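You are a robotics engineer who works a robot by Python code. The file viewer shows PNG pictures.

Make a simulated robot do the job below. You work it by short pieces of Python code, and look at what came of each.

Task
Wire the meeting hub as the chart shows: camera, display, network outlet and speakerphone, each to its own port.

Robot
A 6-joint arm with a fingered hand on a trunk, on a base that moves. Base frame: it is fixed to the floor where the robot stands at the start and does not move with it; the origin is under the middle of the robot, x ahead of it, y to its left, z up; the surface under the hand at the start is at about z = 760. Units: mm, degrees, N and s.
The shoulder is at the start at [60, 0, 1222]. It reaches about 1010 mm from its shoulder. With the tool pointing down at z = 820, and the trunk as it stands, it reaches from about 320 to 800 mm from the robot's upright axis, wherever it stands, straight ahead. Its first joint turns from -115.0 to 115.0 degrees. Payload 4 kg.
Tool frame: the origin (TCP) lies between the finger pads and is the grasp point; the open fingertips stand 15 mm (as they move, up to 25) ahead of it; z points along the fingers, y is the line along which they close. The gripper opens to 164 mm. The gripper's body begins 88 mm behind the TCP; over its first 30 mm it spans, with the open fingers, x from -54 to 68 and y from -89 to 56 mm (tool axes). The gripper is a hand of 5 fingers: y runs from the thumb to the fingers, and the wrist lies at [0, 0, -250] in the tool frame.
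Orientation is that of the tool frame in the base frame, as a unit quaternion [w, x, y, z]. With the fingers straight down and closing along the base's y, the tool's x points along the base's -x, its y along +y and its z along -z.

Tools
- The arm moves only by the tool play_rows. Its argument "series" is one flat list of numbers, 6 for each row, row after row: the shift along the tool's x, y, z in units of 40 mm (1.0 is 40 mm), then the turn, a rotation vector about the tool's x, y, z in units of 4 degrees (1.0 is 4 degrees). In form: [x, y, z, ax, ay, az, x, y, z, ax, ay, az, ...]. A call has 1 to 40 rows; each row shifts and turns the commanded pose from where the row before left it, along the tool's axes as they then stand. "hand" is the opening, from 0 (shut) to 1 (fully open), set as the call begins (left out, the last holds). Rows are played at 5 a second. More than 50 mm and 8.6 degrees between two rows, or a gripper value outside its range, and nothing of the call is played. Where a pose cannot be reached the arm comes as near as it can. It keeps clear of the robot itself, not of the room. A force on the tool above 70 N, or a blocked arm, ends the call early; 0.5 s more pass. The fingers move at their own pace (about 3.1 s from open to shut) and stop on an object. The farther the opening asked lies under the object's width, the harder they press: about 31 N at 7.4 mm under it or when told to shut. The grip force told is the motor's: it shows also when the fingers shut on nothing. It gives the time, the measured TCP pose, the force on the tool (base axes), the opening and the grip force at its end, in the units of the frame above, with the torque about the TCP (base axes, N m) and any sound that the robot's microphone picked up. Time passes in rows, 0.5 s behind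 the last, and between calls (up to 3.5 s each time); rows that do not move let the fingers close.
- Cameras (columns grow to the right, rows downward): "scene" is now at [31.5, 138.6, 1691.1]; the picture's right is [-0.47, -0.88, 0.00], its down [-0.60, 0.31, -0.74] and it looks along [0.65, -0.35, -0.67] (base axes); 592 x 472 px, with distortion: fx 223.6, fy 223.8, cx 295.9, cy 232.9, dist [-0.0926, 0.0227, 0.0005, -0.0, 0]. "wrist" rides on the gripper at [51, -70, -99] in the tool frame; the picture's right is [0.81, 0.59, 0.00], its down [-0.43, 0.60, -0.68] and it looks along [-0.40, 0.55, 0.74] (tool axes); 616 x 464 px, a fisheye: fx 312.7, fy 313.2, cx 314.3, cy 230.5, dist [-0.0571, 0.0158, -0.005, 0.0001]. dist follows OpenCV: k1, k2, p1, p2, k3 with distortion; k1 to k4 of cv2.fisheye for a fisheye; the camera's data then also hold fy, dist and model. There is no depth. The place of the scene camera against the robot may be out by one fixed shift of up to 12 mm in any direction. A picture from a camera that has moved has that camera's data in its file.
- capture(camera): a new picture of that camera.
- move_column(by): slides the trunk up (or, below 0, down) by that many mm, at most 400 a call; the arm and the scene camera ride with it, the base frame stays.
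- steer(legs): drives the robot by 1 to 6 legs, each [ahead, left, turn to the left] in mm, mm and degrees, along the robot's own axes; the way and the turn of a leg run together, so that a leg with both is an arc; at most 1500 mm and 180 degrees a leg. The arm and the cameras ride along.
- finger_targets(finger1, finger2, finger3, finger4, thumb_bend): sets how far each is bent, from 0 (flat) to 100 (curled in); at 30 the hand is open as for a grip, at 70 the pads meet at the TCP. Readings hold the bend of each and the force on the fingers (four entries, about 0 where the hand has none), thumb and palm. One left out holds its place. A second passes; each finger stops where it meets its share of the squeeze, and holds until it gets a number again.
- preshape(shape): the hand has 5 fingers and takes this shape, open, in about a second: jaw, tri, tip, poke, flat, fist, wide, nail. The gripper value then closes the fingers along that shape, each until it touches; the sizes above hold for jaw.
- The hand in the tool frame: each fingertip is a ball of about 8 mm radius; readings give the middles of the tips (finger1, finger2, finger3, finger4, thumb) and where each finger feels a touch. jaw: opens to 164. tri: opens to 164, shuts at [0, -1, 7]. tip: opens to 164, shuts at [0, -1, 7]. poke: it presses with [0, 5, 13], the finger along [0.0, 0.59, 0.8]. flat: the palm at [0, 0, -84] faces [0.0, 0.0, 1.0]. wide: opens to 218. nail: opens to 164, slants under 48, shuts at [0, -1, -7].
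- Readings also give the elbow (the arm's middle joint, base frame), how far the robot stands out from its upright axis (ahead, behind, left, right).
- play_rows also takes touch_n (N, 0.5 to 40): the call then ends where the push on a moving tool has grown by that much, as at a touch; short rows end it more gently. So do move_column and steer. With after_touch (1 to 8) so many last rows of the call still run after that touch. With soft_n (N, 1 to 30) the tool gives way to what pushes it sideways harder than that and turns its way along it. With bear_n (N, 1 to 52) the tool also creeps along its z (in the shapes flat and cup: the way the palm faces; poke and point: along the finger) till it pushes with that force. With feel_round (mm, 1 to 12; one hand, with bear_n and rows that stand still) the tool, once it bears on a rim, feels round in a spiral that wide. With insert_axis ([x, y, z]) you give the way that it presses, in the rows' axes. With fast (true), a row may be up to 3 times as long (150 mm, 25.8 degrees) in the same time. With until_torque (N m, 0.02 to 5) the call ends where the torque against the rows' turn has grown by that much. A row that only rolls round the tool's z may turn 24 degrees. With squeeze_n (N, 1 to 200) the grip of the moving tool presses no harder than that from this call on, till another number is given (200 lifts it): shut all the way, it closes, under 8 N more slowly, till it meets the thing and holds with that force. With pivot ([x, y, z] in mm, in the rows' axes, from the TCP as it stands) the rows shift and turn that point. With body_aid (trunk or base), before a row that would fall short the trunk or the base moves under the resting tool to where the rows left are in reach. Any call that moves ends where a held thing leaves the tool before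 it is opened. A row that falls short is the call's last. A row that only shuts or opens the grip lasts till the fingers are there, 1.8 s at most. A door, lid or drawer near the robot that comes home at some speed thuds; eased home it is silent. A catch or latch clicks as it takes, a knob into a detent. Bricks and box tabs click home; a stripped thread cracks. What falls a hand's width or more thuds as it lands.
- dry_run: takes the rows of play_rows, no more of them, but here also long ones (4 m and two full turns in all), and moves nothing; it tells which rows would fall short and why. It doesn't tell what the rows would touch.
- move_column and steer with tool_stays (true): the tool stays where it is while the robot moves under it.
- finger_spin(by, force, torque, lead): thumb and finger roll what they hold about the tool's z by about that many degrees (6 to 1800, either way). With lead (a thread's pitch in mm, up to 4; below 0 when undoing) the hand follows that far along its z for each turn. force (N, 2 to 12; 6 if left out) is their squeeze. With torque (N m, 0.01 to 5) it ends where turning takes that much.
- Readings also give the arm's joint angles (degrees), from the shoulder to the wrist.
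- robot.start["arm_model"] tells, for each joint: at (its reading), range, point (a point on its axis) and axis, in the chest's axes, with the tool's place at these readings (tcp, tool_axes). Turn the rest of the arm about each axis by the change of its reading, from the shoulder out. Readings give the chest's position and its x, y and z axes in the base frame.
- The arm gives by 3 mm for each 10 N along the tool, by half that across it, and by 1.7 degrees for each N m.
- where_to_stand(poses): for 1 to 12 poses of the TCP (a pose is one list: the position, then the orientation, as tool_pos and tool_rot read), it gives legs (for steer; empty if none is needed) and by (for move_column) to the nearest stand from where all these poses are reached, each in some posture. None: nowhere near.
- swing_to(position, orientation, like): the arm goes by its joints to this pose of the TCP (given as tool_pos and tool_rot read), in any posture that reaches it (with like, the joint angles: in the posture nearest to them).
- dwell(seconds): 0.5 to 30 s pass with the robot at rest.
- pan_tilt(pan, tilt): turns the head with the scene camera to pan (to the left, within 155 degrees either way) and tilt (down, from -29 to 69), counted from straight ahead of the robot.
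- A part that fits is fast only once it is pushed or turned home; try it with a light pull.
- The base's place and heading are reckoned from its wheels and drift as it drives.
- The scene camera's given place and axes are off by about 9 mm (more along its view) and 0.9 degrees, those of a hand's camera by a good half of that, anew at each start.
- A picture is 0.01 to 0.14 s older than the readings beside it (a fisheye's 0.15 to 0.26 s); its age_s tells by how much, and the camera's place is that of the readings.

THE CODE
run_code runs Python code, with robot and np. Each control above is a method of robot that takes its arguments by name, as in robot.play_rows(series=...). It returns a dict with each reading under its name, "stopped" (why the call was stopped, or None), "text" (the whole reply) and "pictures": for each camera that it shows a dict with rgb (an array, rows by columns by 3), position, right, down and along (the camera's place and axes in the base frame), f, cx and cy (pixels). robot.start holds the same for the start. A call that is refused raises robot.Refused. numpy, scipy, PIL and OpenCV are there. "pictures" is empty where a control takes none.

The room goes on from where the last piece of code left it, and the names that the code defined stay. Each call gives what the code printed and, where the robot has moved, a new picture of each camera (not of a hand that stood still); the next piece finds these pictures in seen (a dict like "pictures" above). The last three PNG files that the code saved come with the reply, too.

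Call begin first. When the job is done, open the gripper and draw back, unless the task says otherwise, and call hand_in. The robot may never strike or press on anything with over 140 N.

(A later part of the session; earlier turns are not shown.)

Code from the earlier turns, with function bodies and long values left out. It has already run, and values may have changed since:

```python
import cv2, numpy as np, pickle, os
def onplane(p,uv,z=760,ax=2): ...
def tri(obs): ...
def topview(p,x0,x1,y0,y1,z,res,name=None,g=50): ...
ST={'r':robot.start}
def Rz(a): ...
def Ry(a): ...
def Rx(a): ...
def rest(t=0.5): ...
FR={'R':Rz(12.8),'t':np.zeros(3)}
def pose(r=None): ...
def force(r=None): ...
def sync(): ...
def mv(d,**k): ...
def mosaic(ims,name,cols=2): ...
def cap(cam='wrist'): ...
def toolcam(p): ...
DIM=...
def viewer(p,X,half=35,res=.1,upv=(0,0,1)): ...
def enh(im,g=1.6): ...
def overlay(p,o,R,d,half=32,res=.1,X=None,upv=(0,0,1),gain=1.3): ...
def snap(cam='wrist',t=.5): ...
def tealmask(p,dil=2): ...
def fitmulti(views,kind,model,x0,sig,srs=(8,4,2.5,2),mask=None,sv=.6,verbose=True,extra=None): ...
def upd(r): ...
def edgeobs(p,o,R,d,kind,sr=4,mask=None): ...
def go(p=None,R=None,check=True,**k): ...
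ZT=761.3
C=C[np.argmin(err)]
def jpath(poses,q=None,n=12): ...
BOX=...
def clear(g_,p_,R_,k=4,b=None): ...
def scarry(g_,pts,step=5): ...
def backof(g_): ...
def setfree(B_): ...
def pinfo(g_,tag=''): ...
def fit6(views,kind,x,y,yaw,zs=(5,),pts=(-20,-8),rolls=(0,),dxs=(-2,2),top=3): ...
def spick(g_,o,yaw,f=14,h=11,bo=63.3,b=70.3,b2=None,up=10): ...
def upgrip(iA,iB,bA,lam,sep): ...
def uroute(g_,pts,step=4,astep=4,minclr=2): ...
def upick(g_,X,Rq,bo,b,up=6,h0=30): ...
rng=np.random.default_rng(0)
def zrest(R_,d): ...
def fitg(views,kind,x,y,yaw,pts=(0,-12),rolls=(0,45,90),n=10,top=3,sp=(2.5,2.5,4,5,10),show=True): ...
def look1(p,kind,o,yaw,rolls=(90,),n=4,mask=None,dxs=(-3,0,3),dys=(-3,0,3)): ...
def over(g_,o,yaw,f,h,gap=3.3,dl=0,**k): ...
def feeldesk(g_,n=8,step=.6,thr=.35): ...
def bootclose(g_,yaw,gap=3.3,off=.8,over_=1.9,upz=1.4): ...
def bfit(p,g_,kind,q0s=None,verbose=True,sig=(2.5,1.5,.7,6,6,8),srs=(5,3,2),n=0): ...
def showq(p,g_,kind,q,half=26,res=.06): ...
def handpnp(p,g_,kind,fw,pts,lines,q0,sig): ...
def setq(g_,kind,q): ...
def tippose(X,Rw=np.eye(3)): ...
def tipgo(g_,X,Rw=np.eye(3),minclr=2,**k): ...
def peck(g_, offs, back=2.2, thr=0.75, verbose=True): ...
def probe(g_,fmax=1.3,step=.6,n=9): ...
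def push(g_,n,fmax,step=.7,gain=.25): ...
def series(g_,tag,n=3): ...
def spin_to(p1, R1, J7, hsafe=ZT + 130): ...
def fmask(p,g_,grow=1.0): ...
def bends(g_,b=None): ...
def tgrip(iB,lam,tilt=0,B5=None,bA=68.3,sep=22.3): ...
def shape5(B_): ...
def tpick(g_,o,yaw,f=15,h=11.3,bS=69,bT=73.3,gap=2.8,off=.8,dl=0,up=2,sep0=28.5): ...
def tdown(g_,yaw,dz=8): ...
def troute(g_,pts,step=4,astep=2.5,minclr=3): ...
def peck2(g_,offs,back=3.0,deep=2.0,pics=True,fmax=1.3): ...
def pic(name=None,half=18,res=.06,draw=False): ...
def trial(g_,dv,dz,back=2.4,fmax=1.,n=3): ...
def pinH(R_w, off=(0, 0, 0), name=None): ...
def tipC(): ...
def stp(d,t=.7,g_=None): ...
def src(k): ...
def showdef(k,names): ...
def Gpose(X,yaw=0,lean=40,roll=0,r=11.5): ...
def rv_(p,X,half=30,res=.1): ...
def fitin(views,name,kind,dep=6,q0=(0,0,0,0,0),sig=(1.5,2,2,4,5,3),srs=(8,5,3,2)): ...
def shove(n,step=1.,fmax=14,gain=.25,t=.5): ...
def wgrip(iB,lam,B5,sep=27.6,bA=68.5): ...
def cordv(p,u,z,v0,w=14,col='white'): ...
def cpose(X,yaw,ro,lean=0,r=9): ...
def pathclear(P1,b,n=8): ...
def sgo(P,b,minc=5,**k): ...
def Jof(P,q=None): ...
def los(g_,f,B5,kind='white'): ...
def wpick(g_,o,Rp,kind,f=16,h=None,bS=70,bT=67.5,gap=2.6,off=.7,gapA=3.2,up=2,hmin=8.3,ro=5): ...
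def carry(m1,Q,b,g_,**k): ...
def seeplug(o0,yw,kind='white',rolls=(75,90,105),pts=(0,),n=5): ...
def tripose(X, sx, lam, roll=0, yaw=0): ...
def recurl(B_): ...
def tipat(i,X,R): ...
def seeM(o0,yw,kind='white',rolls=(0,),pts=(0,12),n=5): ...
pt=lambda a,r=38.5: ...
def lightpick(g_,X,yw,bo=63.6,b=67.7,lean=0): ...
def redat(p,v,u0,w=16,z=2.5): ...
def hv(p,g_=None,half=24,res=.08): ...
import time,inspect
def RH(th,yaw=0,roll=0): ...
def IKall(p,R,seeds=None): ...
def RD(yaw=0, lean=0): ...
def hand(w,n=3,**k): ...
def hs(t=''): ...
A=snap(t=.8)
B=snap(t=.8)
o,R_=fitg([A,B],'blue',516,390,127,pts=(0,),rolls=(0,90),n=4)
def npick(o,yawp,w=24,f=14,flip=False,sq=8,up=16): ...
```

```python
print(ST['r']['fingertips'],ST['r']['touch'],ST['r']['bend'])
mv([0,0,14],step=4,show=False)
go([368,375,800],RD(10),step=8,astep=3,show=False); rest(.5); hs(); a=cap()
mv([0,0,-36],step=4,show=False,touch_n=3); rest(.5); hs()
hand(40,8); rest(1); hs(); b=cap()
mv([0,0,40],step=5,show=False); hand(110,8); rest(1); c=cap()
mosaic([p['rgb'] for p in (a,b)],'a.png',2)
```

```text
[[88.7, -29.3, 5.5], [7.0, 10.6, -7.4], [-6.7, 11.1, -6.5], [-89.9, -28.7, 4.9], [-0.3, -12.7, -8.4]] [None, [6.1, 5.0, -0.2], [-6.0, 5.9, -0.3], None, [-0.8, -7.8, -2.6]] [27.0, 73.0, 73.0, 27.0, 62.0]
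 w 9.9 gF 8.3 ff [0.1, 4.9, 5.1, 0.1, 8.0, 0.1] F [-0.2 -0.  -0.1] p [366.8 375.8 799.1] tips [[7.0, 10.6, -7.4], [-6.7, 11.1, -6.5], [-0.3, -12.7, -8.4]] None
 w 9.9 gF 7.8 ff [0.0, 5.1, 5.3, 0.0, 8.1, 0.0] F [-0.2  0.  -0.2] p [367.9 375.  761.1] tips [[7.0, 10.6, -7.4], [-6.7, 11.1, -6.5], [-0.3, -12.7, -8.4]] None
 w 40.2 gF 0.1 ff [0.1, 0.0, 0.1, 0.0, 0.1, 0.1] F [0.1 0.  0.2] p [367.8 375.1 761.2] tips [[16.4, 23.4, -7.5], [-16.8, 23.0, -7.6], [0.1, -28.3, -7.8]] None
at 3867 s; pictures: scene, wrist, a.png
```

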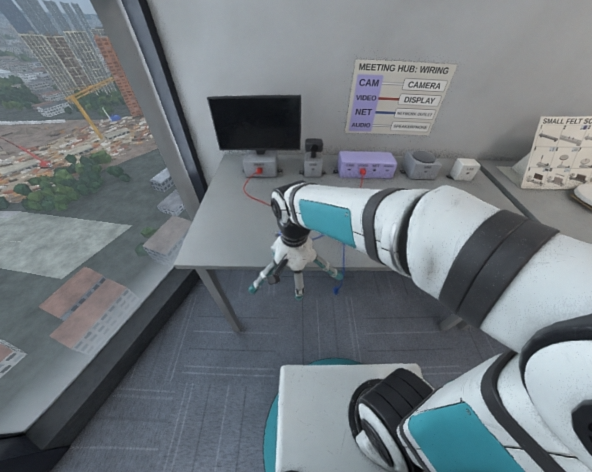

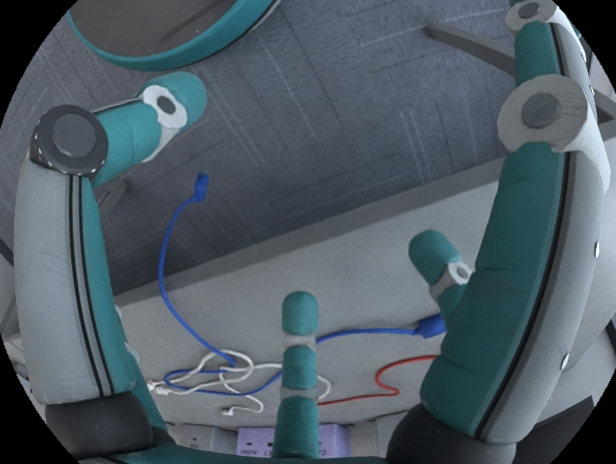

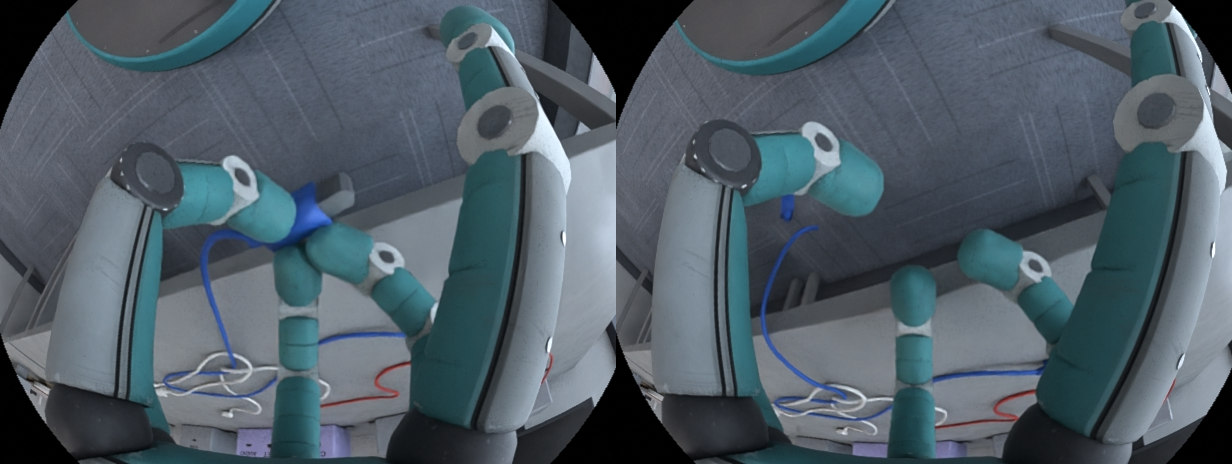

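```python
rest(3); A=snap(t=1); S=cap('scene')
def blob(p,X=None,uv=None,kind='blue'):
    pass
print(tri([(A,(201,187)),(S,(336,290))]))
mv([-20,-70,0],step=10,show=False); B=snap(t=1.5)
mosaic([A['rgb'],B['rgb']],'a.png',2)
```

```text
(array([396.05, 235.72, 628.36]), [[-2.2, -9.5], [0.4, -3.0]])
at 3875 s; pictures: scene, wrist, a.png
```

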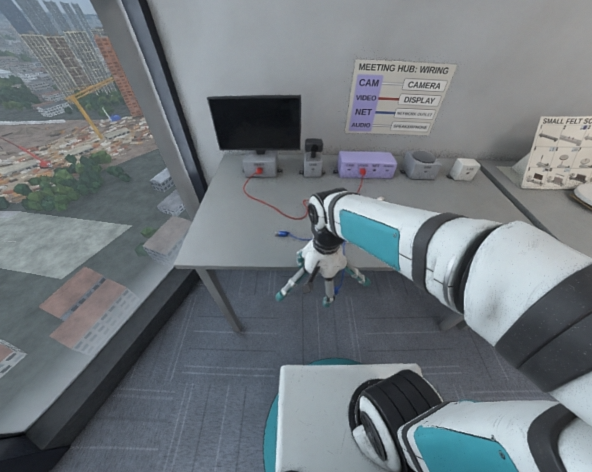

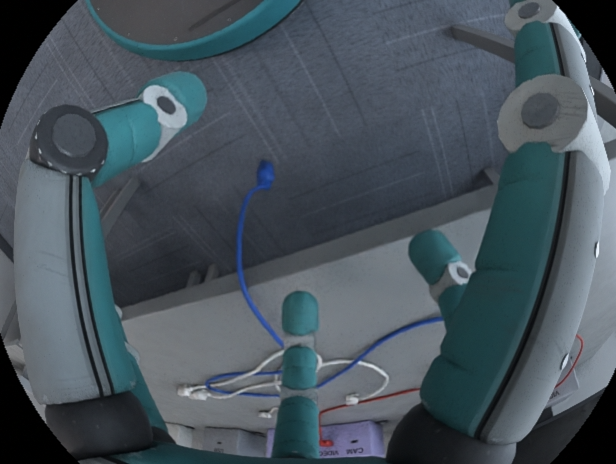

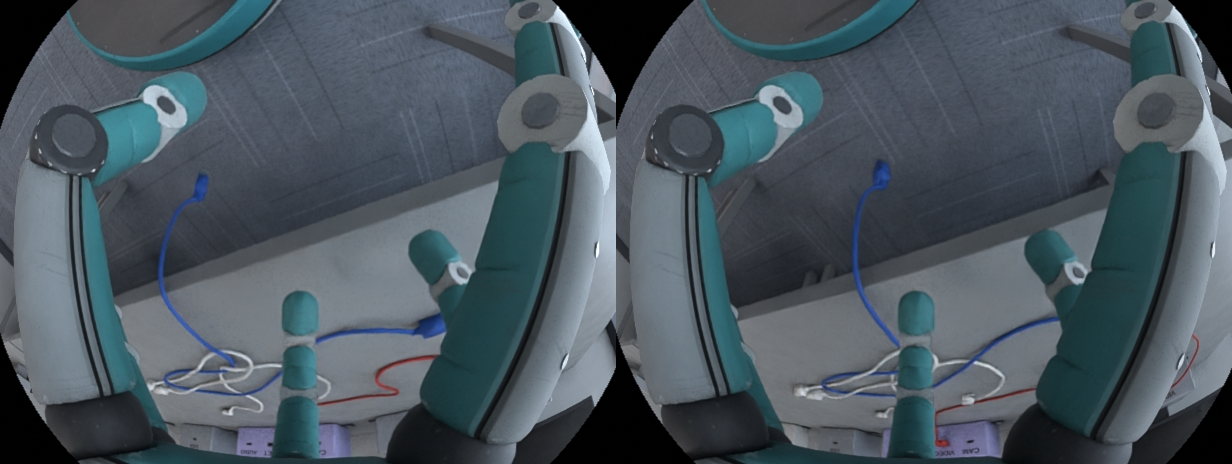

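```python
X,e=tri([(A,(202,188)),(B,(266,175))]); print(X,e)
print(tri([(A,(197,198)),(B,(261,187))]))
print([onplane(B,uv,ZT).round(1) for uv in [(245,284),(380,236),(140,311)]])
for ln in (0,14,25):
  for yw in (0,30,-30):
    print(ln,yw,Jof((X+[0,0,10],RD(yw,ln))),clear(None,X+[0,0,10],RD(yw,ln),k=1,b=[27,60,60,27,60]))
mosaic([enh(viewer(p,X,40,.16,upv=(1,0,0))[0],1.6) for p in (A,B)],'a.png',2)
```

```text
[406.6  233.68 632.65] [[-0.0, -0.2], [0.0, 0.3]]
(array([411.11, 226.39, 641.74]), [[0.1, 0.5], [-0.1, -0.5]])
[array([[412.3, 229.7, 761.3]]), array([[408.2, 328.4, 761.3]]), array([[408.7, 106.1, 761.3]])]
0 0 [ -7.  10.   0. 135.   0.  34.   7.] [(-43.6, 'desk', 'f2.0')]
0 30 [ -7.  10.   0. 135.   0.  34. -23.] [(-43.6, 'desk', 'f3.0')]
0 -30 [ -7.  10.   0. 135.   0.  34.  37.] [(-43.6, 'desk', 'f2.0')]
14 0 [ -8.   4.   0. 145.  -7.  17.  14.] [(-29.0, 'desk', 'f2.0')]
14 30 [ -3.   5.   0. 145.  20.  19. -46.] [(-35.8, 'desk', 'f3.0')]
14 -30 [-14.   6.   0. 143. -25.  23.  66.] [(-35.8, 'desk', 'f2.0')]
25 0 [-10.   1.   0. 153. -73.   4.  82.] [(-21.5, 'desk', 'f2.0')]
25 30 [   2.    3.    0.  151.   71.   14. -100.] [(-27.6, 'desk', 'f3.0')]
25 -30 [-20.   5.   0. 148. -63.  21. 108.] [(-27.6, 'desk', 'f2.0')]
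at 3875 s; pictures: a.png
```

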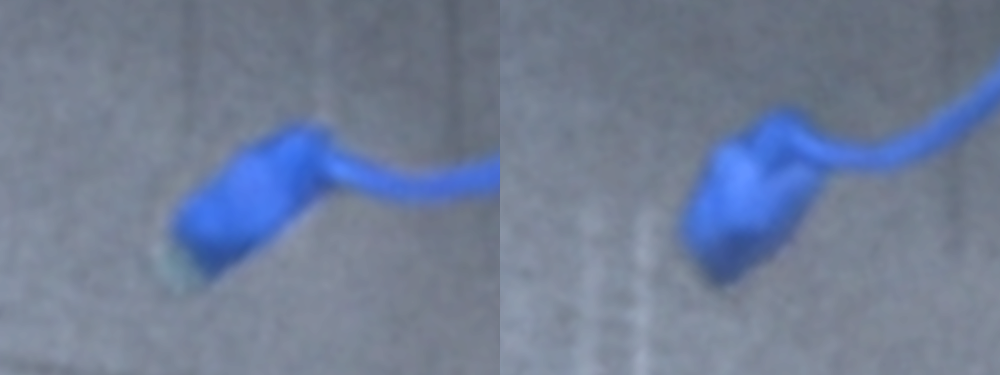

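```python
mv([0,0,25],step=10,show=False)
r=upd(robot.steer(legs=[[0,-305,0]])); print(r['stopped'],r['robot x, y, heading']); rest(1); sync()
print('chest',FR['R']@np.array(ST['r']['chest position']))
BOX['desk']=([410,-530,730],[1005,750,761.3]); bo=[27,45,45,27,45]
P1=(np.array([345,225,720]),RD(0,35)); P2=(np.array([375,234,670]),RD(0,38))
jpath([(np.array([330,225,820]),RD(0,20)),P1,P2]); print(clear(None,*P1,b=bo),clear(None,*P2,b=bo))
```

```text
None [-34.4, -108.9, -13.1]
chest [ -10.23 -111.13  862.8 ]
[-60.  -3.   0. 123. -22.  53.  72.]  J7 15.0 72.0 min|J6| 53.0 J4max 132.0
[-66.   7.   0. 133. -56.  39. 111.]  J7 74.0 111.0 min|J6| 39.0 J4max 133.0
[-64.  17.   0. 131. -72.  35. 125.]  J7 112.0 125.0 min|J6| 35.0 J4max 133.0
[(13.6, 'desk', 'f2.tip'), (487.3, 'hub', 'f3.tip'), (487.6, 'cambase', 'f2.tip'), (509.9, 'neck', 'f2.tip')] [(-4.1, 'desk', 'f2.1'), (463.1, 'cambase', 'f2.2'), (463.2, 'hub', 'f3.2'), (484.8, 'neck', 'f2.2')]
at 3878 s; pictures: scene, wrist
```

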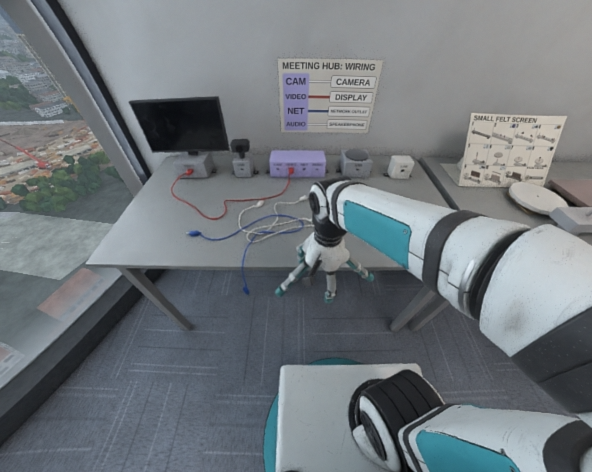

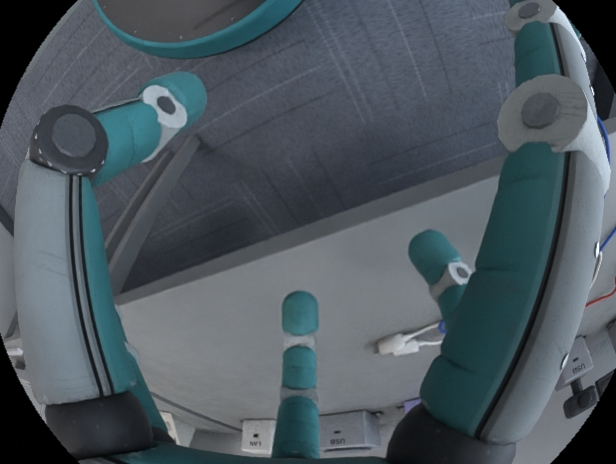

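```python
upd(robot.preshape(shape='tip')); hand(100,8); print(ST['r']['bend']); bo=ST['r']['bend']
sgo((np.array([330,225,820]),RD(0,20)),bo,step=25); sgo((np.array([330,200,700]),RD(0,35)),bo,step=15); A=snap(t=1)
sgo((np.array([345,240,645]),RD(0,50)),bo,step=10); B=snap(t=1)
mosaic([A['rgb'],B['rgb']],'a.png',2)
mosaic([enh(viewer(p,X,40,.16)[0],1.6) for p in (A,B)],'b.png',2)
```

```text
[0.0, 46.0, 46.0, 0.0, 46.0]
clr (52.1, 'desk', 'f3.tip')
clr (28.1, 'desk', 'f2.tip')
clr (28.9, 'desk', 'f2.2')
at 3893 s; pictures: scene, wrist, a.png, b.png
```

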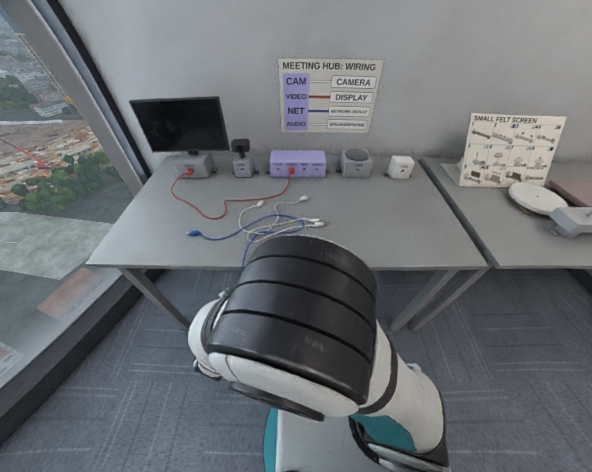

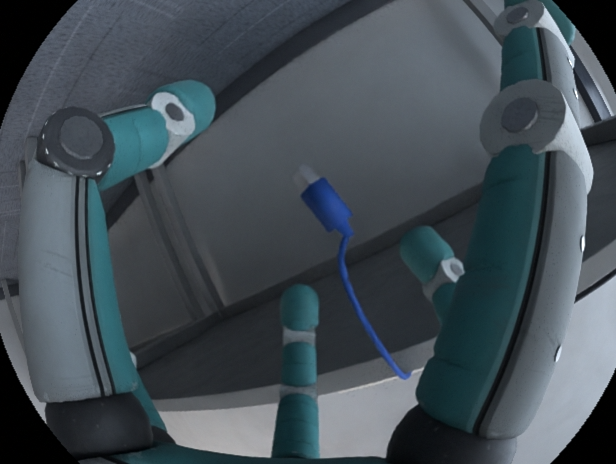

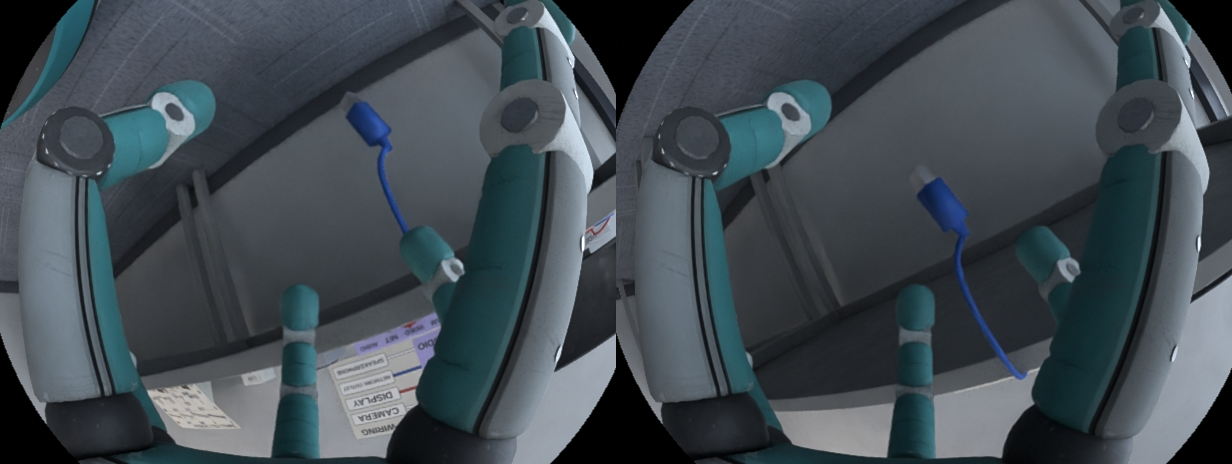

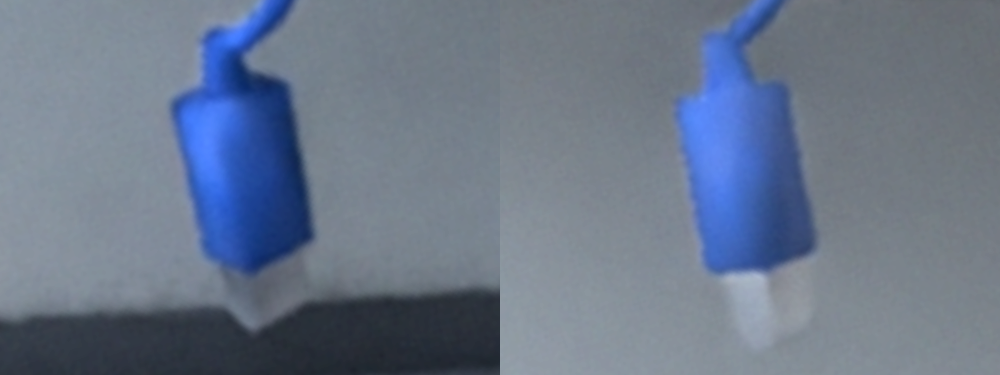

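```python
def hangR(sp,a,b): return Rx(a)@Ry(b)@Rz(sp)@Ry(90)   # sp=0: thickness along +u, width along v
def hangfit(views,kind,o0,sps=(0,30,60,90,120,150),ab=(0,0),n=4,top=4):
    d=DIM[kind]; mk=[tealmask(v,2) for v in views]
    m=lambda q:[(np.array(q[:3]),hangR(*q[3:]),d)]
    def run(q0,srs):
        q,_=fitmulti(views,kind,m,q0,[5,5,5,20,12,12],srs=srs,sv=.6,verbose=False)
        ob=[w for v,k in zip(views,mk) for w in edgeobs(v,*m(q)[0],kind,1.2,k)]; return (sum(min(w[5],30) for w in ob),len(ob),q)
    res=[run([*o0,s,*ab],(8,4,2)) for s in sps]
    for i in range(n):
        res.sort(key=lambda a:-a[0]); q0=res[i%2][2]+rng.normal(size=6)*[1,1,1,10,3,3]; res.append(run(q0,(5,3,2)))
    res.sort(key=lambda a:-a[0])
    for s,k,q in res[:top]: print(round(s),k,q.round(1))
    q=res[0][2]; o,R_,_=m(q)[0]
    mosaic([enh(overlay(v,o,R_,d,32,.11,gain=1.5),1) for v in views],'a.png',len(views)); return o,R_,q
o0,e=tri([(A,(355,106)),(B,(313,186))]); print(o0,e); print(tri([(A,(388,145)),(B,(348,234))]))
t0=time.time(); o,R_,q=hangfit([A,B],'blue',o0,ab=(-8,0)); print(time.time()-t0,R_.round(2))
```

```text
[402.53 233.64 621.72] [[0.4, 0.0], [-0.5, 0.0]]
(array([407.89, 238.43, 655.98]), [[-1.1, -0.0], [1.2, -0.0]])
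1119 55 [405.  232.4 621.6  30.   -9.8   2.7]
1087 54 [404.9 232.4 621.6  29.7  -9.7   2.9]
1087 54 [404.9 232.4 621.6  30.   -9.6   2.9]
1061 52 [405.6 232.3 621.7 125.4  -9.7   3.6]
3.716545343399048 [[-0.05 -0.5   0.87]
 [-0.17  0.86  0.49]
 [-0.98 -0.12 -0.12]]
at 3893 s; pictures: a.png
```

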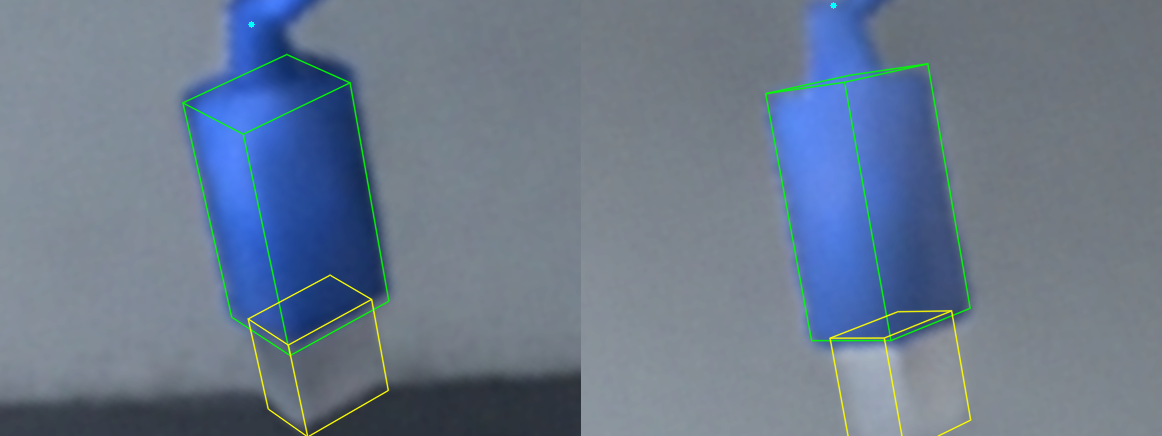

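```python
def G3(o,Rp,lam,f=16,psi=0,w=None):
    # tool pose for the three-finger grip; the fingers lie on the plug's +z side
    Rq=Rp@Rz(psi); x,z=Rq[:,0],Rq[:,2]; c,s=np.cos(np.radians(lam)),np.sin(np.radians(lam)); zt=c*x+s*z; yt=-s*x+c*z; R=np.c_[np.cross(yt,zt),yt,zt]
    return o-Rp[:,0]*f-R@np.array([0,-1.5,7]),R
print(B['position'],onplane(B,(405,379),ZT),onplane(B,(200,405),ZT),onplane(A,(330,352),ZT))
for lam in (35,40,45,50):
    for psi in (0,-10,10):
        P=G3(o,R_,lam,15,psi); print(lam,psi,clear(None,*P,k=1,b=[0,61,61,0,61]),Jof(P))
```

```text
[234.31 293.33 653.71] [[412.66 227.81 761.3 ]] [[434.64 -23.23 761.3 ]] [[413.7  146.94 761.3 ]]
35 0 [(-12.5, 'desk', 'f3.0')] [-53.  18.   0. 130. -65.  18.  81.]
35 -10 [(-11.5, 'desk', 'f3.0')] [-58.  21.   0. 127. -67.  28.  81.]
35 10 [(-19.0, 'desk', 'f3.0')] [-48.  17.   0. 132. -58.   7.  75.]
40 0 [(-12.3, 'desk', 'f3.0')] [-54.  18.   0. 133. -89.  18. 106.]
40 -10 [(-4.8, 'desk', 'f3.0')] [-58.  21.   0. 130. -82.  28.  96.]
40 10 [(-11.1, 'desk', 'f3.0')] [ -49.   16.    0.  135. -115.    9.  133.]
45 0 [(-5.8, 'desk', 'f3.0')] [ -55.   18.    0.  136. -111.   21.  128.]
45 -10 [(-2.0, 'desk', 'f3.0')] [-59.  21.   0. 134. -97.  29. 112.]
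45 10 [(-6.7, 'desk', 'f3.0')] [ -50.   17.    0.  138. -138.   15.  157.]
50 0 [(1.0, 'desk', 'f3.0')] [ -56.   19.    0.  139. -125.   27.  143.]
50 -10 [(0.9, 'desk', 'f3.0')] [ -60.   21.    0.  136. -111.   33.  126.]
50 10 [(-2.7, 'desk', 'f3.0')] [ -51.   18.    0.  140. -147.   23.  167.]
at 3893 s; pictures: none, as the robot has not moved
```

```python
BOX['desk']=([412.5,-530,733],[1005,750,761.3])
sgo((np.array([330,225,720]),RD(0,35)),bo,step=20); sgo((np.array([340,225,820]),RD(0,15)),bo,step=20)
sgo((np.array([450,215,830]),RD(0,0)),bo,step=20); A=snap(t=.8)
go([450,180,810],RD(0,0),show=False,step=10); B=snap(t=.8)
mosaic([topview(p,380,640,100,330,ZT+2.5,.4,g=20) for p in (A,B)],'a.png',2)
```

```text
clr (31.5, 'desk', 'f3.2')
clr (28.2, 'desk', 'f2.tip')
clr (53.7, 'desk', 'f2.tip')
at 3901 s; pictures: scene, wrist, a.png
```

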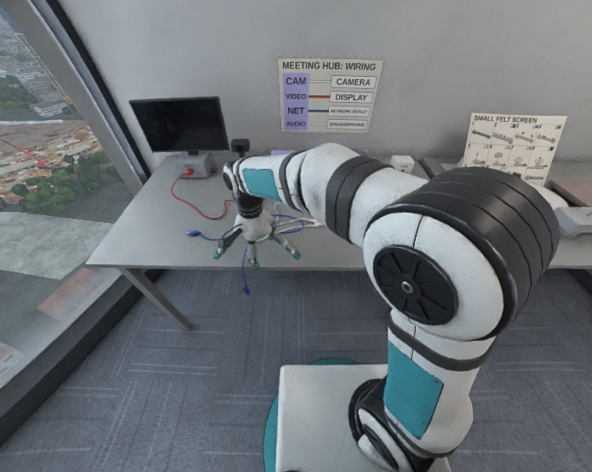

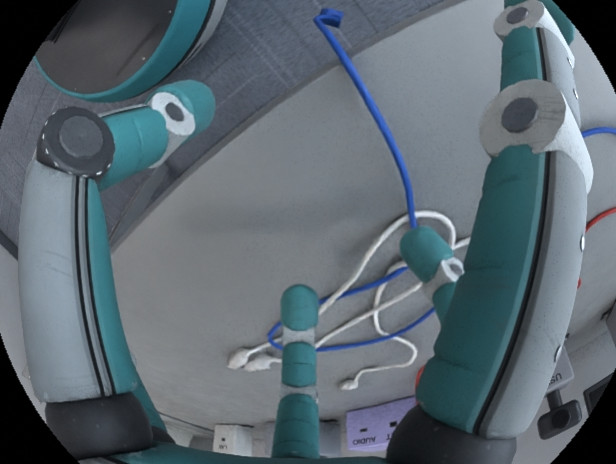

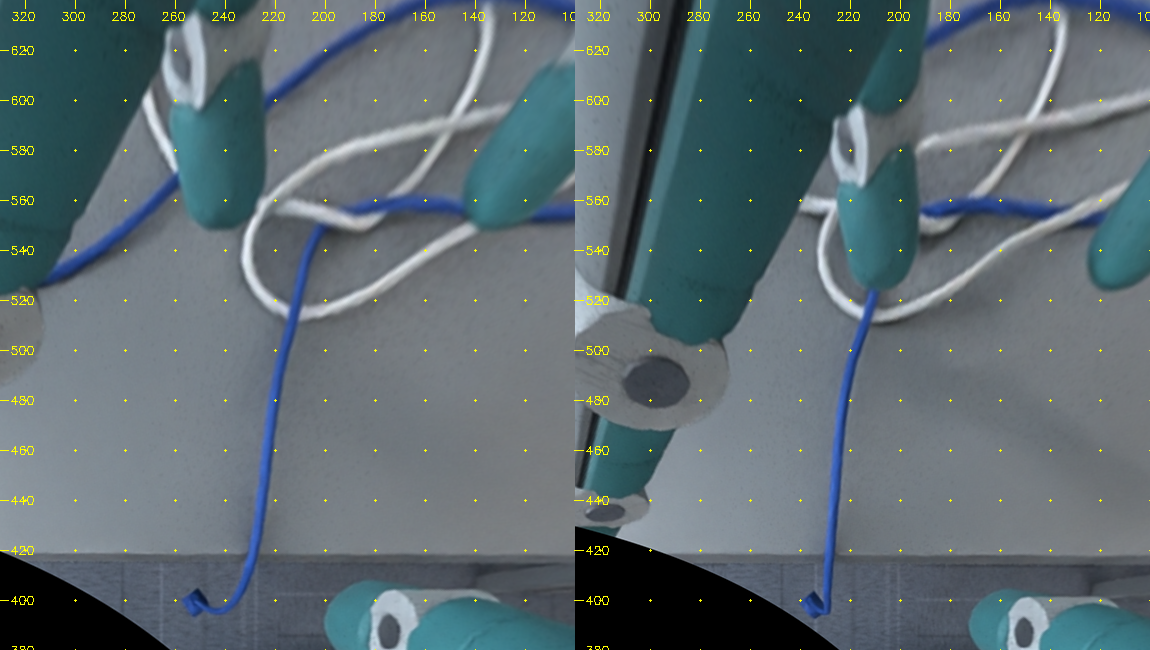

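```python
upd(robot.preshape(shape='nail')); hand(22,10)
go([450,225,810],RD(86),show=False,step=15)
npick([450,225.5],176,w=22,f=0,up=3)
print(ST['r']['touch'])
```

```text
mid [ 0.3 -1.6 -7.2] -6.9
err [ 0.8 -1.1  0.5]
t 3919.5 pos [450.1 225.8 759.9] dcmd [0. 0. 0.] [0. 0. 0.] F [0.2 0.3 2.1] w 22.4 J [-41  20   0 101   0  60 -45] STOP: stopped in row 10: the force on the tool changed by as much as was asked; the commanded pose now lies on the row's line, as far along as the tool got []
down w 22.4 gF 0.1 ff [0.0, 0.1, 0.0, 0.1, 0.0, 0.0] F [-0.3  0.5  0.6] p [450.1 225.7 759.9] tips [[11.0, 15.1, -8.3], [-11.3, 15.2, -7.1], [0.4, -18.5, -7.4]] None
shut w 0.3 gF 8.2 ff [0.0, 0.0, 0.0, 0.0, 0.0, 0.0] F [ 0.9 -0.6  3. ] p [450.8 226.7 762.8] tips [[6.4, 6.8, -5.5], [-6.3, 7.0, -6.2], [0.6, -7.0, -6.3]] None
up w 0.3 gF 7.9 ff [0.1, 0.0, 0.0, 0.0, 0.0, 0.0] F [ 1.2 -0.5  3.6] p [451.2 226.  764.7] tips [[6.4, 6.8, -5.5], [-6.3, 7.0, -6.2], [0.6, -7.0, -6.3]] None
Traceback (most recent call last):
  File "code479", line 4, in <module>
    print(ST['r']['touch'])
          ~~~~~~~^^^^^^^^^
KeyError: 'touch'
at 3925 s; pictures: scene, wrist, a.png
```

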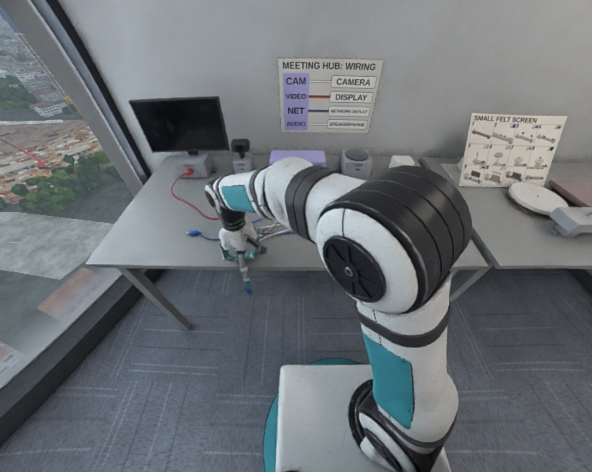

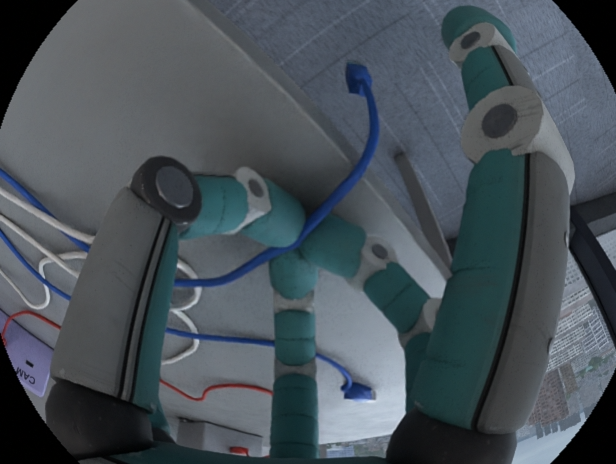

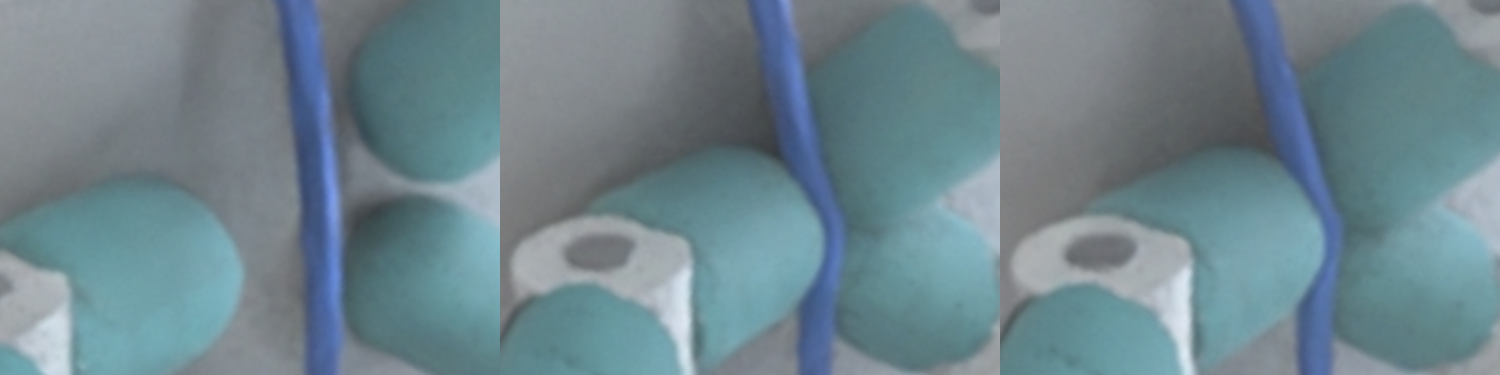

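```python
mv([0,0,5],step=2,show=False); rest(.5); hs()
mv([40,0,0],step=4,show=False); a=snap(t=.5); hs()
mosaic([a['rgb']],'a.png',1)
```

```text
w 0.3 gF 8.2 ff [0.0, 0.0, 0.1, 0.1, 0.1, 0.0] F [ 0.2 -0.3  0.4] p [451.5 226.4 769.3] tips [[6.4, 6.8, -5.5], [-6.3, 7.0, -6.2], [0.6, -7.0, -6.3]] None
 w 0.3 gF 7.8 ff [0.0, 0.0, 0.0, 0.0, 0.1, 0.1] F [-0.1 -0.   0. ] p [490.1 227.6 769.5] tips [[6.4, 6.8, -5.5], [-6.3, 7.0, -6.2], [0.6, -7.0, -6.3]] None
at 3929 s; pictures: scene, wrist, a.png
```

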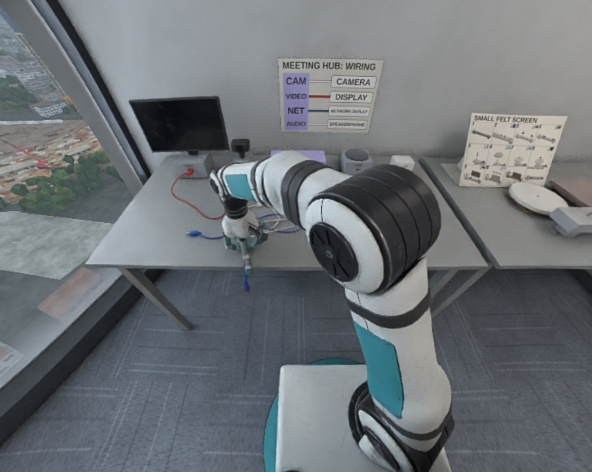

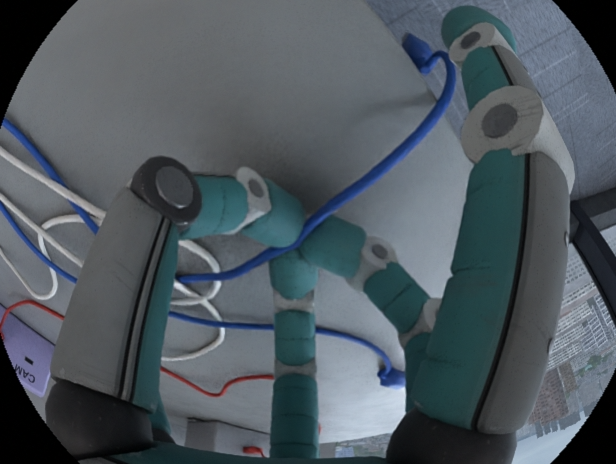

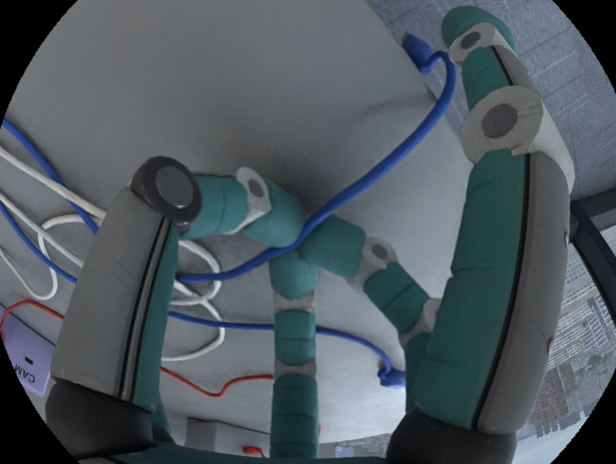

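```python
mv([48,0,3],step=4,show=False); rest(.5); hs(); hand(26,6); rest(1); mv([0,0,45],step=8,show=False)
upd(robot.preshape(shape='tip')); hand(100,8); bo=[0,46,46,0,46]
sgo((np.array([420,225,840]),RD(0,10)),bo,step=20,astep=7); sgo((np.array([335,215,770]),RD(0,25)),bo,step=20); A=snap(t=1)
sgo((np.array([335,250,725]),RD(0,40)),bo,step=10); B=snap(t=1)
mosaic([A['rgb'],B['rgb']],'a.png',2)
```

```text
w 0.3 gF 7.9 ff [0.2, 0.1, 0.0, 0.0, 0.0, 0.0] F [-0.4 -0.1  0.3] p [539.5 226.5 772.1] tips [[5.9, 7.6, -5.0], [-6.6, 6.7, -4.5], [0.1, -7.4, -4.2]] None
clr (43.1, 'desk', 'f5.tip')
clr (28.3, 'desk', 'f2.tip')
clr (26.6, 'desk', 'f3.tip')
at 3950 s; pictures: scene, wrist, a.png
```

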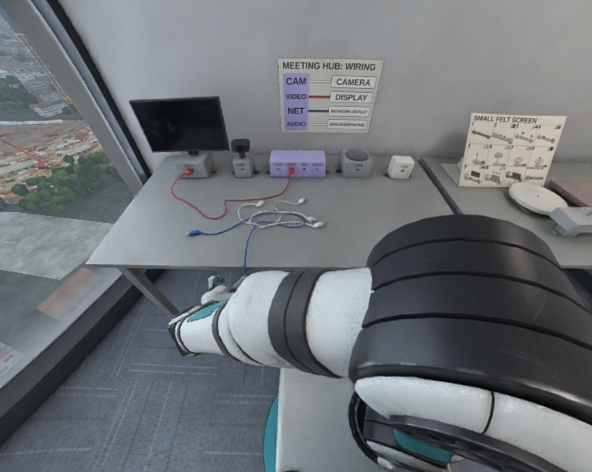

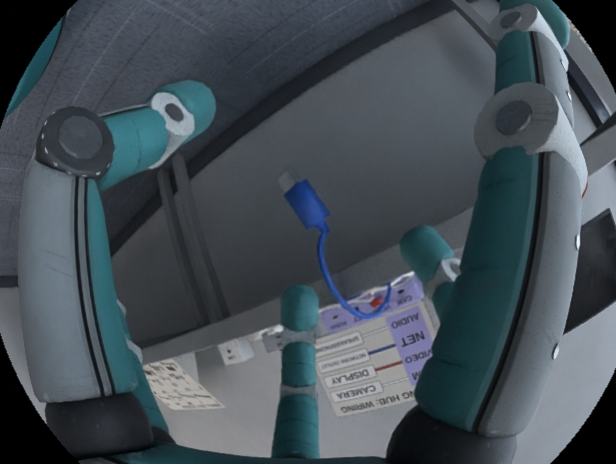

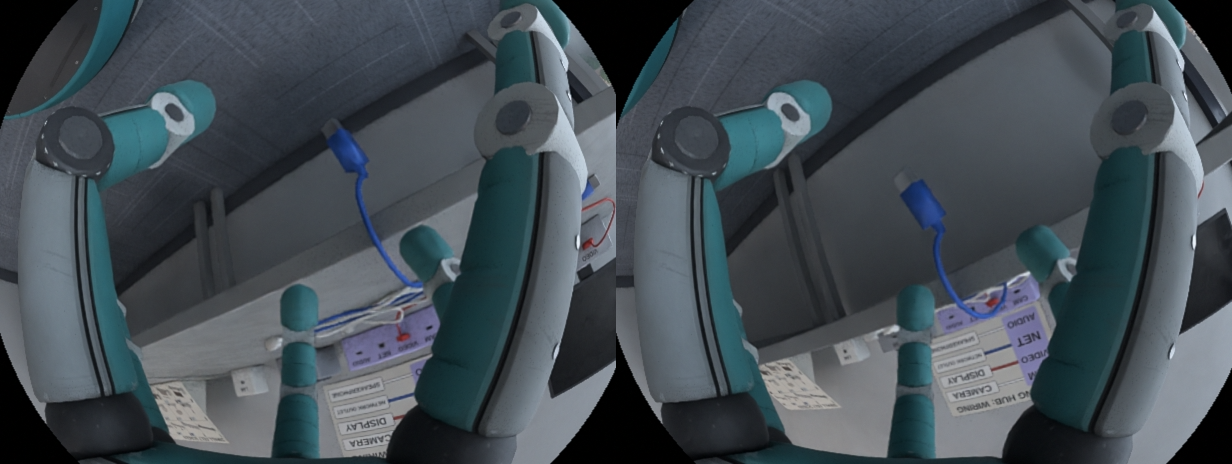

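```python
o0,e=tri([(A,(336,137)),(B,(296,187))]); print(o0,e); print(tri([(A,(362,173)),(B,(324,230))]))
o,R_,q=hangfit([A,B],'blue',o0,ab=(-8,0)); print(R_.round(2))
for lam in (15,20,25,30,35):
    for psi in (0,-8):
        P=G3(o,R_,lam,15,psi); print(lam,psi,clear(None,*P,k=1,b=[0,61,61,0,61]),Jof(P))
```

```text
[405.78 225.53 681.77] [[1.3, 0.1], [-1.4, 0.0]]
(array([411.27, 230.36, 715.06]), [[0.5, 0.0], [-0.6, -0.0]])
2304 97 [404.5 226.  681.7  16.4  -7.   15.7]
2304 97 [404.6 225.9 681.6  16.6  -7.   15.4]
2304 97 [404.6 226.  681.6  16.4  -7.   15.7]
2297 97 [404.4 226.  681.8  15.7  -7.2  15.1]
[[-0.27 -0.27  0.92]
 [-0.12  0.96  0.25]
 [-0.96 -0.04 -0.29]]
15 0 [(-21.6, 'desk', 'f3.1')] [-44.  22.   0. 107.  -1.  54.  29.]
15 -8 [(-25.1, 'desk', 'f3.1')] [-48.  25.   0. 103.  -9.  59.  34.]
20 0 [(-25.6, 'desk', 'f3.1')] [-45.  20.   0. 111.  -4.  49.  32.]
20 -8 [(-22.1, 'desk', 'f3.1')] [-49.  22.   0. 107. -12.  54.  37.]
25 0 [(-24.6, 'desk', 'f2.1')] [-47.  17.   0. 114.  -9.  43.  36.]
25 -8 [(-21.3, 'desk', 'f2.1')] [-50.  20.   0. 111. -17.  49.  42.]
30 0 [(-21.3, 'desk', 'f2.1')] [-48.  15.   0. 118. -14.  38.  42.]
30 -8 [(-24.6, 'desk', 'f2.1')] [-51.  18.   0. 115. -22.  44.  47.]
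35 0 [(-23.9, 'desk', 'f3.1')] [-50.  13.   0. 122. -22.  33.  50.]
35 -8 [(-23.3, 'desk', 'f2.1')] [-53.  16.   0. 119. -29.  40.  54.]
at 3950 s; pictures: a.png
```

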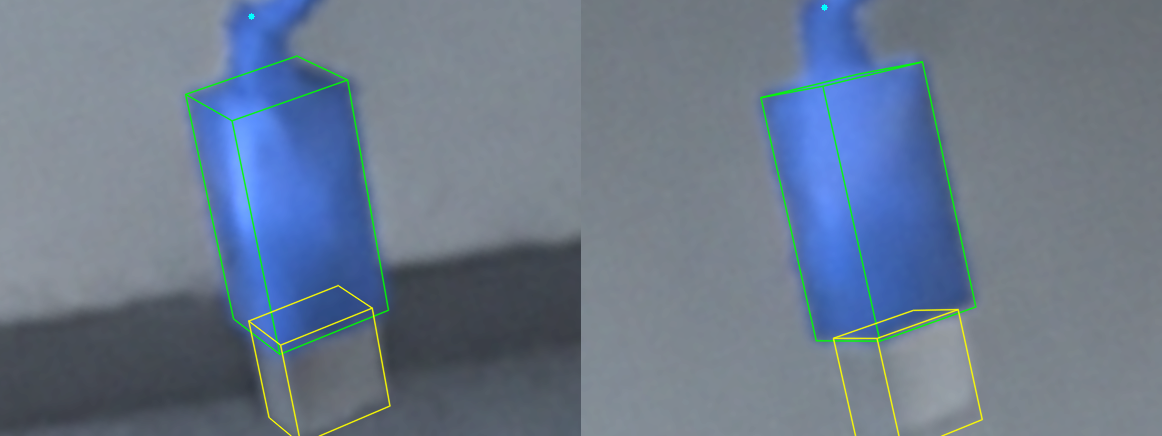

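```python
def G90(o,Rp,f=14,tz=7,tilt=0):
    R=Rp@Ry(90)@Rz(0); R=np.c_[Rp[:,0],Rp[:,1],Rp[:,2]]@Ry(tilt)
    return o-Rp[:,0]*f-R@np.array([0,-1.5,tz]),R
P=G90(o,R_); print(P[1].round(2),clear(None,*P,k=2,b=[0,61,61,0,61]),Jof(P))
def RL(lean,yaw=0): return Rz(yaw)@Ry(-lean)@RD(90)   # tool +x = nose; lean: wrist outward
for v in (230,130,30,-110):
    for yw in (0,20):
        print(v,yw,[ (ln,[(m,q.tolist()) for m,q in IKall(np.array([425,v,788.]),RL(ln,yw),seeds=([-40,20,0,110,-60,40,0],))]) for ln in (60,80)])
```

```text
[[-0.27 -0.27  0.92]
 [-0.12  0.96  0.25]
 [-0.96 -0.04 -0.29]] [(13.4, 'desk', 'f3.2'), (444.7, 'hub', 'f4.tip')] [ -67.   27.    0.  143. -126.   67.   79.]
230 0 [(60, [(15, [-65.0, 9.0, 0.0, 132.0, -88.0, 52.0, 44.0])]), (80, [(9, [-70.0, 20.0, 0.0, 135.0, -105.0, 72.0, 65.0])])]
230 20 [(60, [(5, [-58.0, 1.0, 0.0, 142.0, -116.0, 36.0, 52.0])]), (80, [(1, [-61.0, 13.0, 0.0, 146.0, -135.0, 65.0, 76.0])])]
130 0 [(60, [(0, [-57.0, -3.0, 0.0, 147.0, -97.0, 47.0, 48.0])]), (80, [(-3, [-62.0, 11.0, 0.0, 150.0, -114.0, 72.0, 73.0])])]
130 20 [(60, [(-8, [-44.0, -11.0, 0.0, 155.0, -134.0, 30.0, 61.0])]), (80, [(-13, [-48.0, 5.0, 0.0, 160.0, -150.0, 67.0, 83.0])])]
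30 0 [(60, [(-12, [-42.0, -16.0, 0.0, 159.0, -111.0, 38.0, 50.0])]), (80, [(-16, [-48.0, 3.0, 0.0, 163.0, -130.0, 71.0, 79.0])])]
30 20 [(60, [(-17, [-22.0, -22.0, 0.0, 164.0, -177.0, 21.0, 88.0])]), (80, [(-22, [-22.0, -2.0, 0.0, 169.0, -178.0, 67.0, 90.0])])]
-110 0 [(60, [(-21, [-1.0, -29.0, 0.0, 168.0, -179.0, 19.0, 89.0])]), (80, [(-26, [-1.0, -5.0, 0.0, 173.0, -179.0, 68.0, 90.0])])]
-110 20 [(60, [(-16, [22.0, -22.0, 0.0, 163.0, -72.0, -38.0, -47.0])]), (80, [(-20, [29.0, -0.0, 0.0, 167.0, 128.0, 72.0, 100.0])])]
at 3950 s; pictures: none, as the robot has not moved
```

```python
def hview(ps,X=(0,0,8),half=32,up=(1,0,0),name='a.png',gain=1.3): mosaic([enh(viewer(toolcam(p),np.array(X,float),half,.13,upv=up)[0],gain) for p in ps],name,min(3,len(ps)))
bb=[0,61,61,0,61]; Pb=(P[0]-P[1][:,2]*55,P[1])
mid=(np.array([335,240,730.]),RL(45,8))
jpath([mid,Pb,P]); upd(robot.play_rows(series=[0.]*6,hand=36/164,squeeze_n=8)); hand(36,6)
sgo(mid,bb,step=15,astep=6); sgo(Pb,bb,step=10,astep=5); C=snap(t=.8)
o,R_,q=hangfit([A,B,C],'blue',o,sps=(q[3],),ab=q[4:],n=2,top=1); P=G90(o,R_)
sgo(P,bb,step=4); rest(.6); hs('at'); a=cap(); print((P[1].T@(pose()[0]-P[0])).round(1))
hview([C,a],name='b.png')
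```

```text
[-72.   6.   0. 138. -76.  41.  36.]  J7 36.0 112.0 min|J6| 41.0 J4max 138.0
[ -75.   21.    0.  149. -117.   68.   78.]  J7 41.0 78.0 min|J6| 42.0 J4max 149.0
[ -67.   27.    0.  143. -126.   67.   79.]  J7 79.0 79.0 min|J6| 67.0 J4max 148.0
clr (29.4, 'desk', 'f4.tip')
clr (44.4, 'desk', 'f5.tip')
Traceback (most recent call last):
  File "code484", line 5, in <module>
    sgo(mid,bb,step=15,astep=6); sgo(Pb,bb,step=10,astep=5); C=snap(t=.8)
                                 ~~~^^^^^^^^^^^^^^^^^^^^^^^
  File "code399", line 6, in sgo
    k.setdefault('step',6); k.setdefault('astep',4); k.setdefault('show',False); return go(*P,**k)
                                                                                        ~~^^^^^^^^
  File "code77", line 5, in go
    if check and (np.linalg.norm(p_-CMD['p'])>25 or np.linalg.norm(rv(R_@CMD['R'].T))>8): ok(dry(p_,R_))
                                                                                          ~~^^^^^^^^^^^^
  File "code64", line 3, in ok
    if 'every row' not in t: raise RuntimeError(t)
                             ^^^^^^^^^^^^^^^^^^^^^
RuntimeError: would fall short: row 3 (row 3: joint 3 at its end (1 is at the shoulder); short by 11.0 mm and 9.0 degrees; the last pose is in reach with the trunk moved by 50.0 mm; with body_aid the robot looks for a place from which the rows are in reach)
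at 3958 s; pictures: scene, wrist
```

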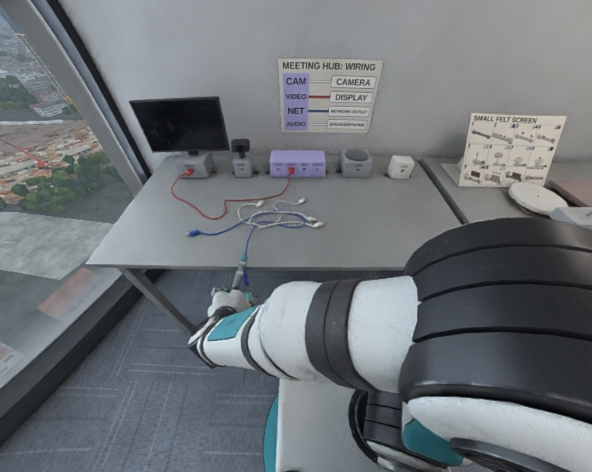

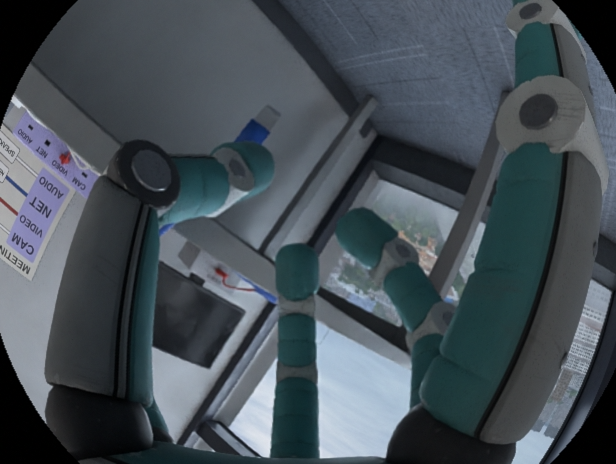

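```python
r=upd(robot.steer(legs=[[-80,0,0]])); print(r['stopped']); rest(1); sync(); print('chest',FR['R']@np.array(ST['r']['chest position']))
hand(60,6); bb=[0,56,56,0,56]
sgo((np.array([345,215,735.]),RL(55,8)),bb,step=15,astep=6); A=snap(t=.8)
sgo(Pb,bb,step=10,astep=5); C=snap(t=.8)
o,R_,q=hangfit([A,C],'blue',o,sps=(q[3],),ab=q[4:],n=4,top=2); P=G90(o,R_)
```

```text
None
chest [ -90.81 -110.36  864.  ]
clr (45.6, 'desk', 'f3.tip')
clr (41.7, 'desk', 'f5.tip')
776 36 [405.9 228.9 681.4  18.1  -3.1  10.5]
559 30 [405.6 229.1 681.4  18.5  -3.5  11. ]
at 3967 s; pictures: scene, wrist, a.png
```

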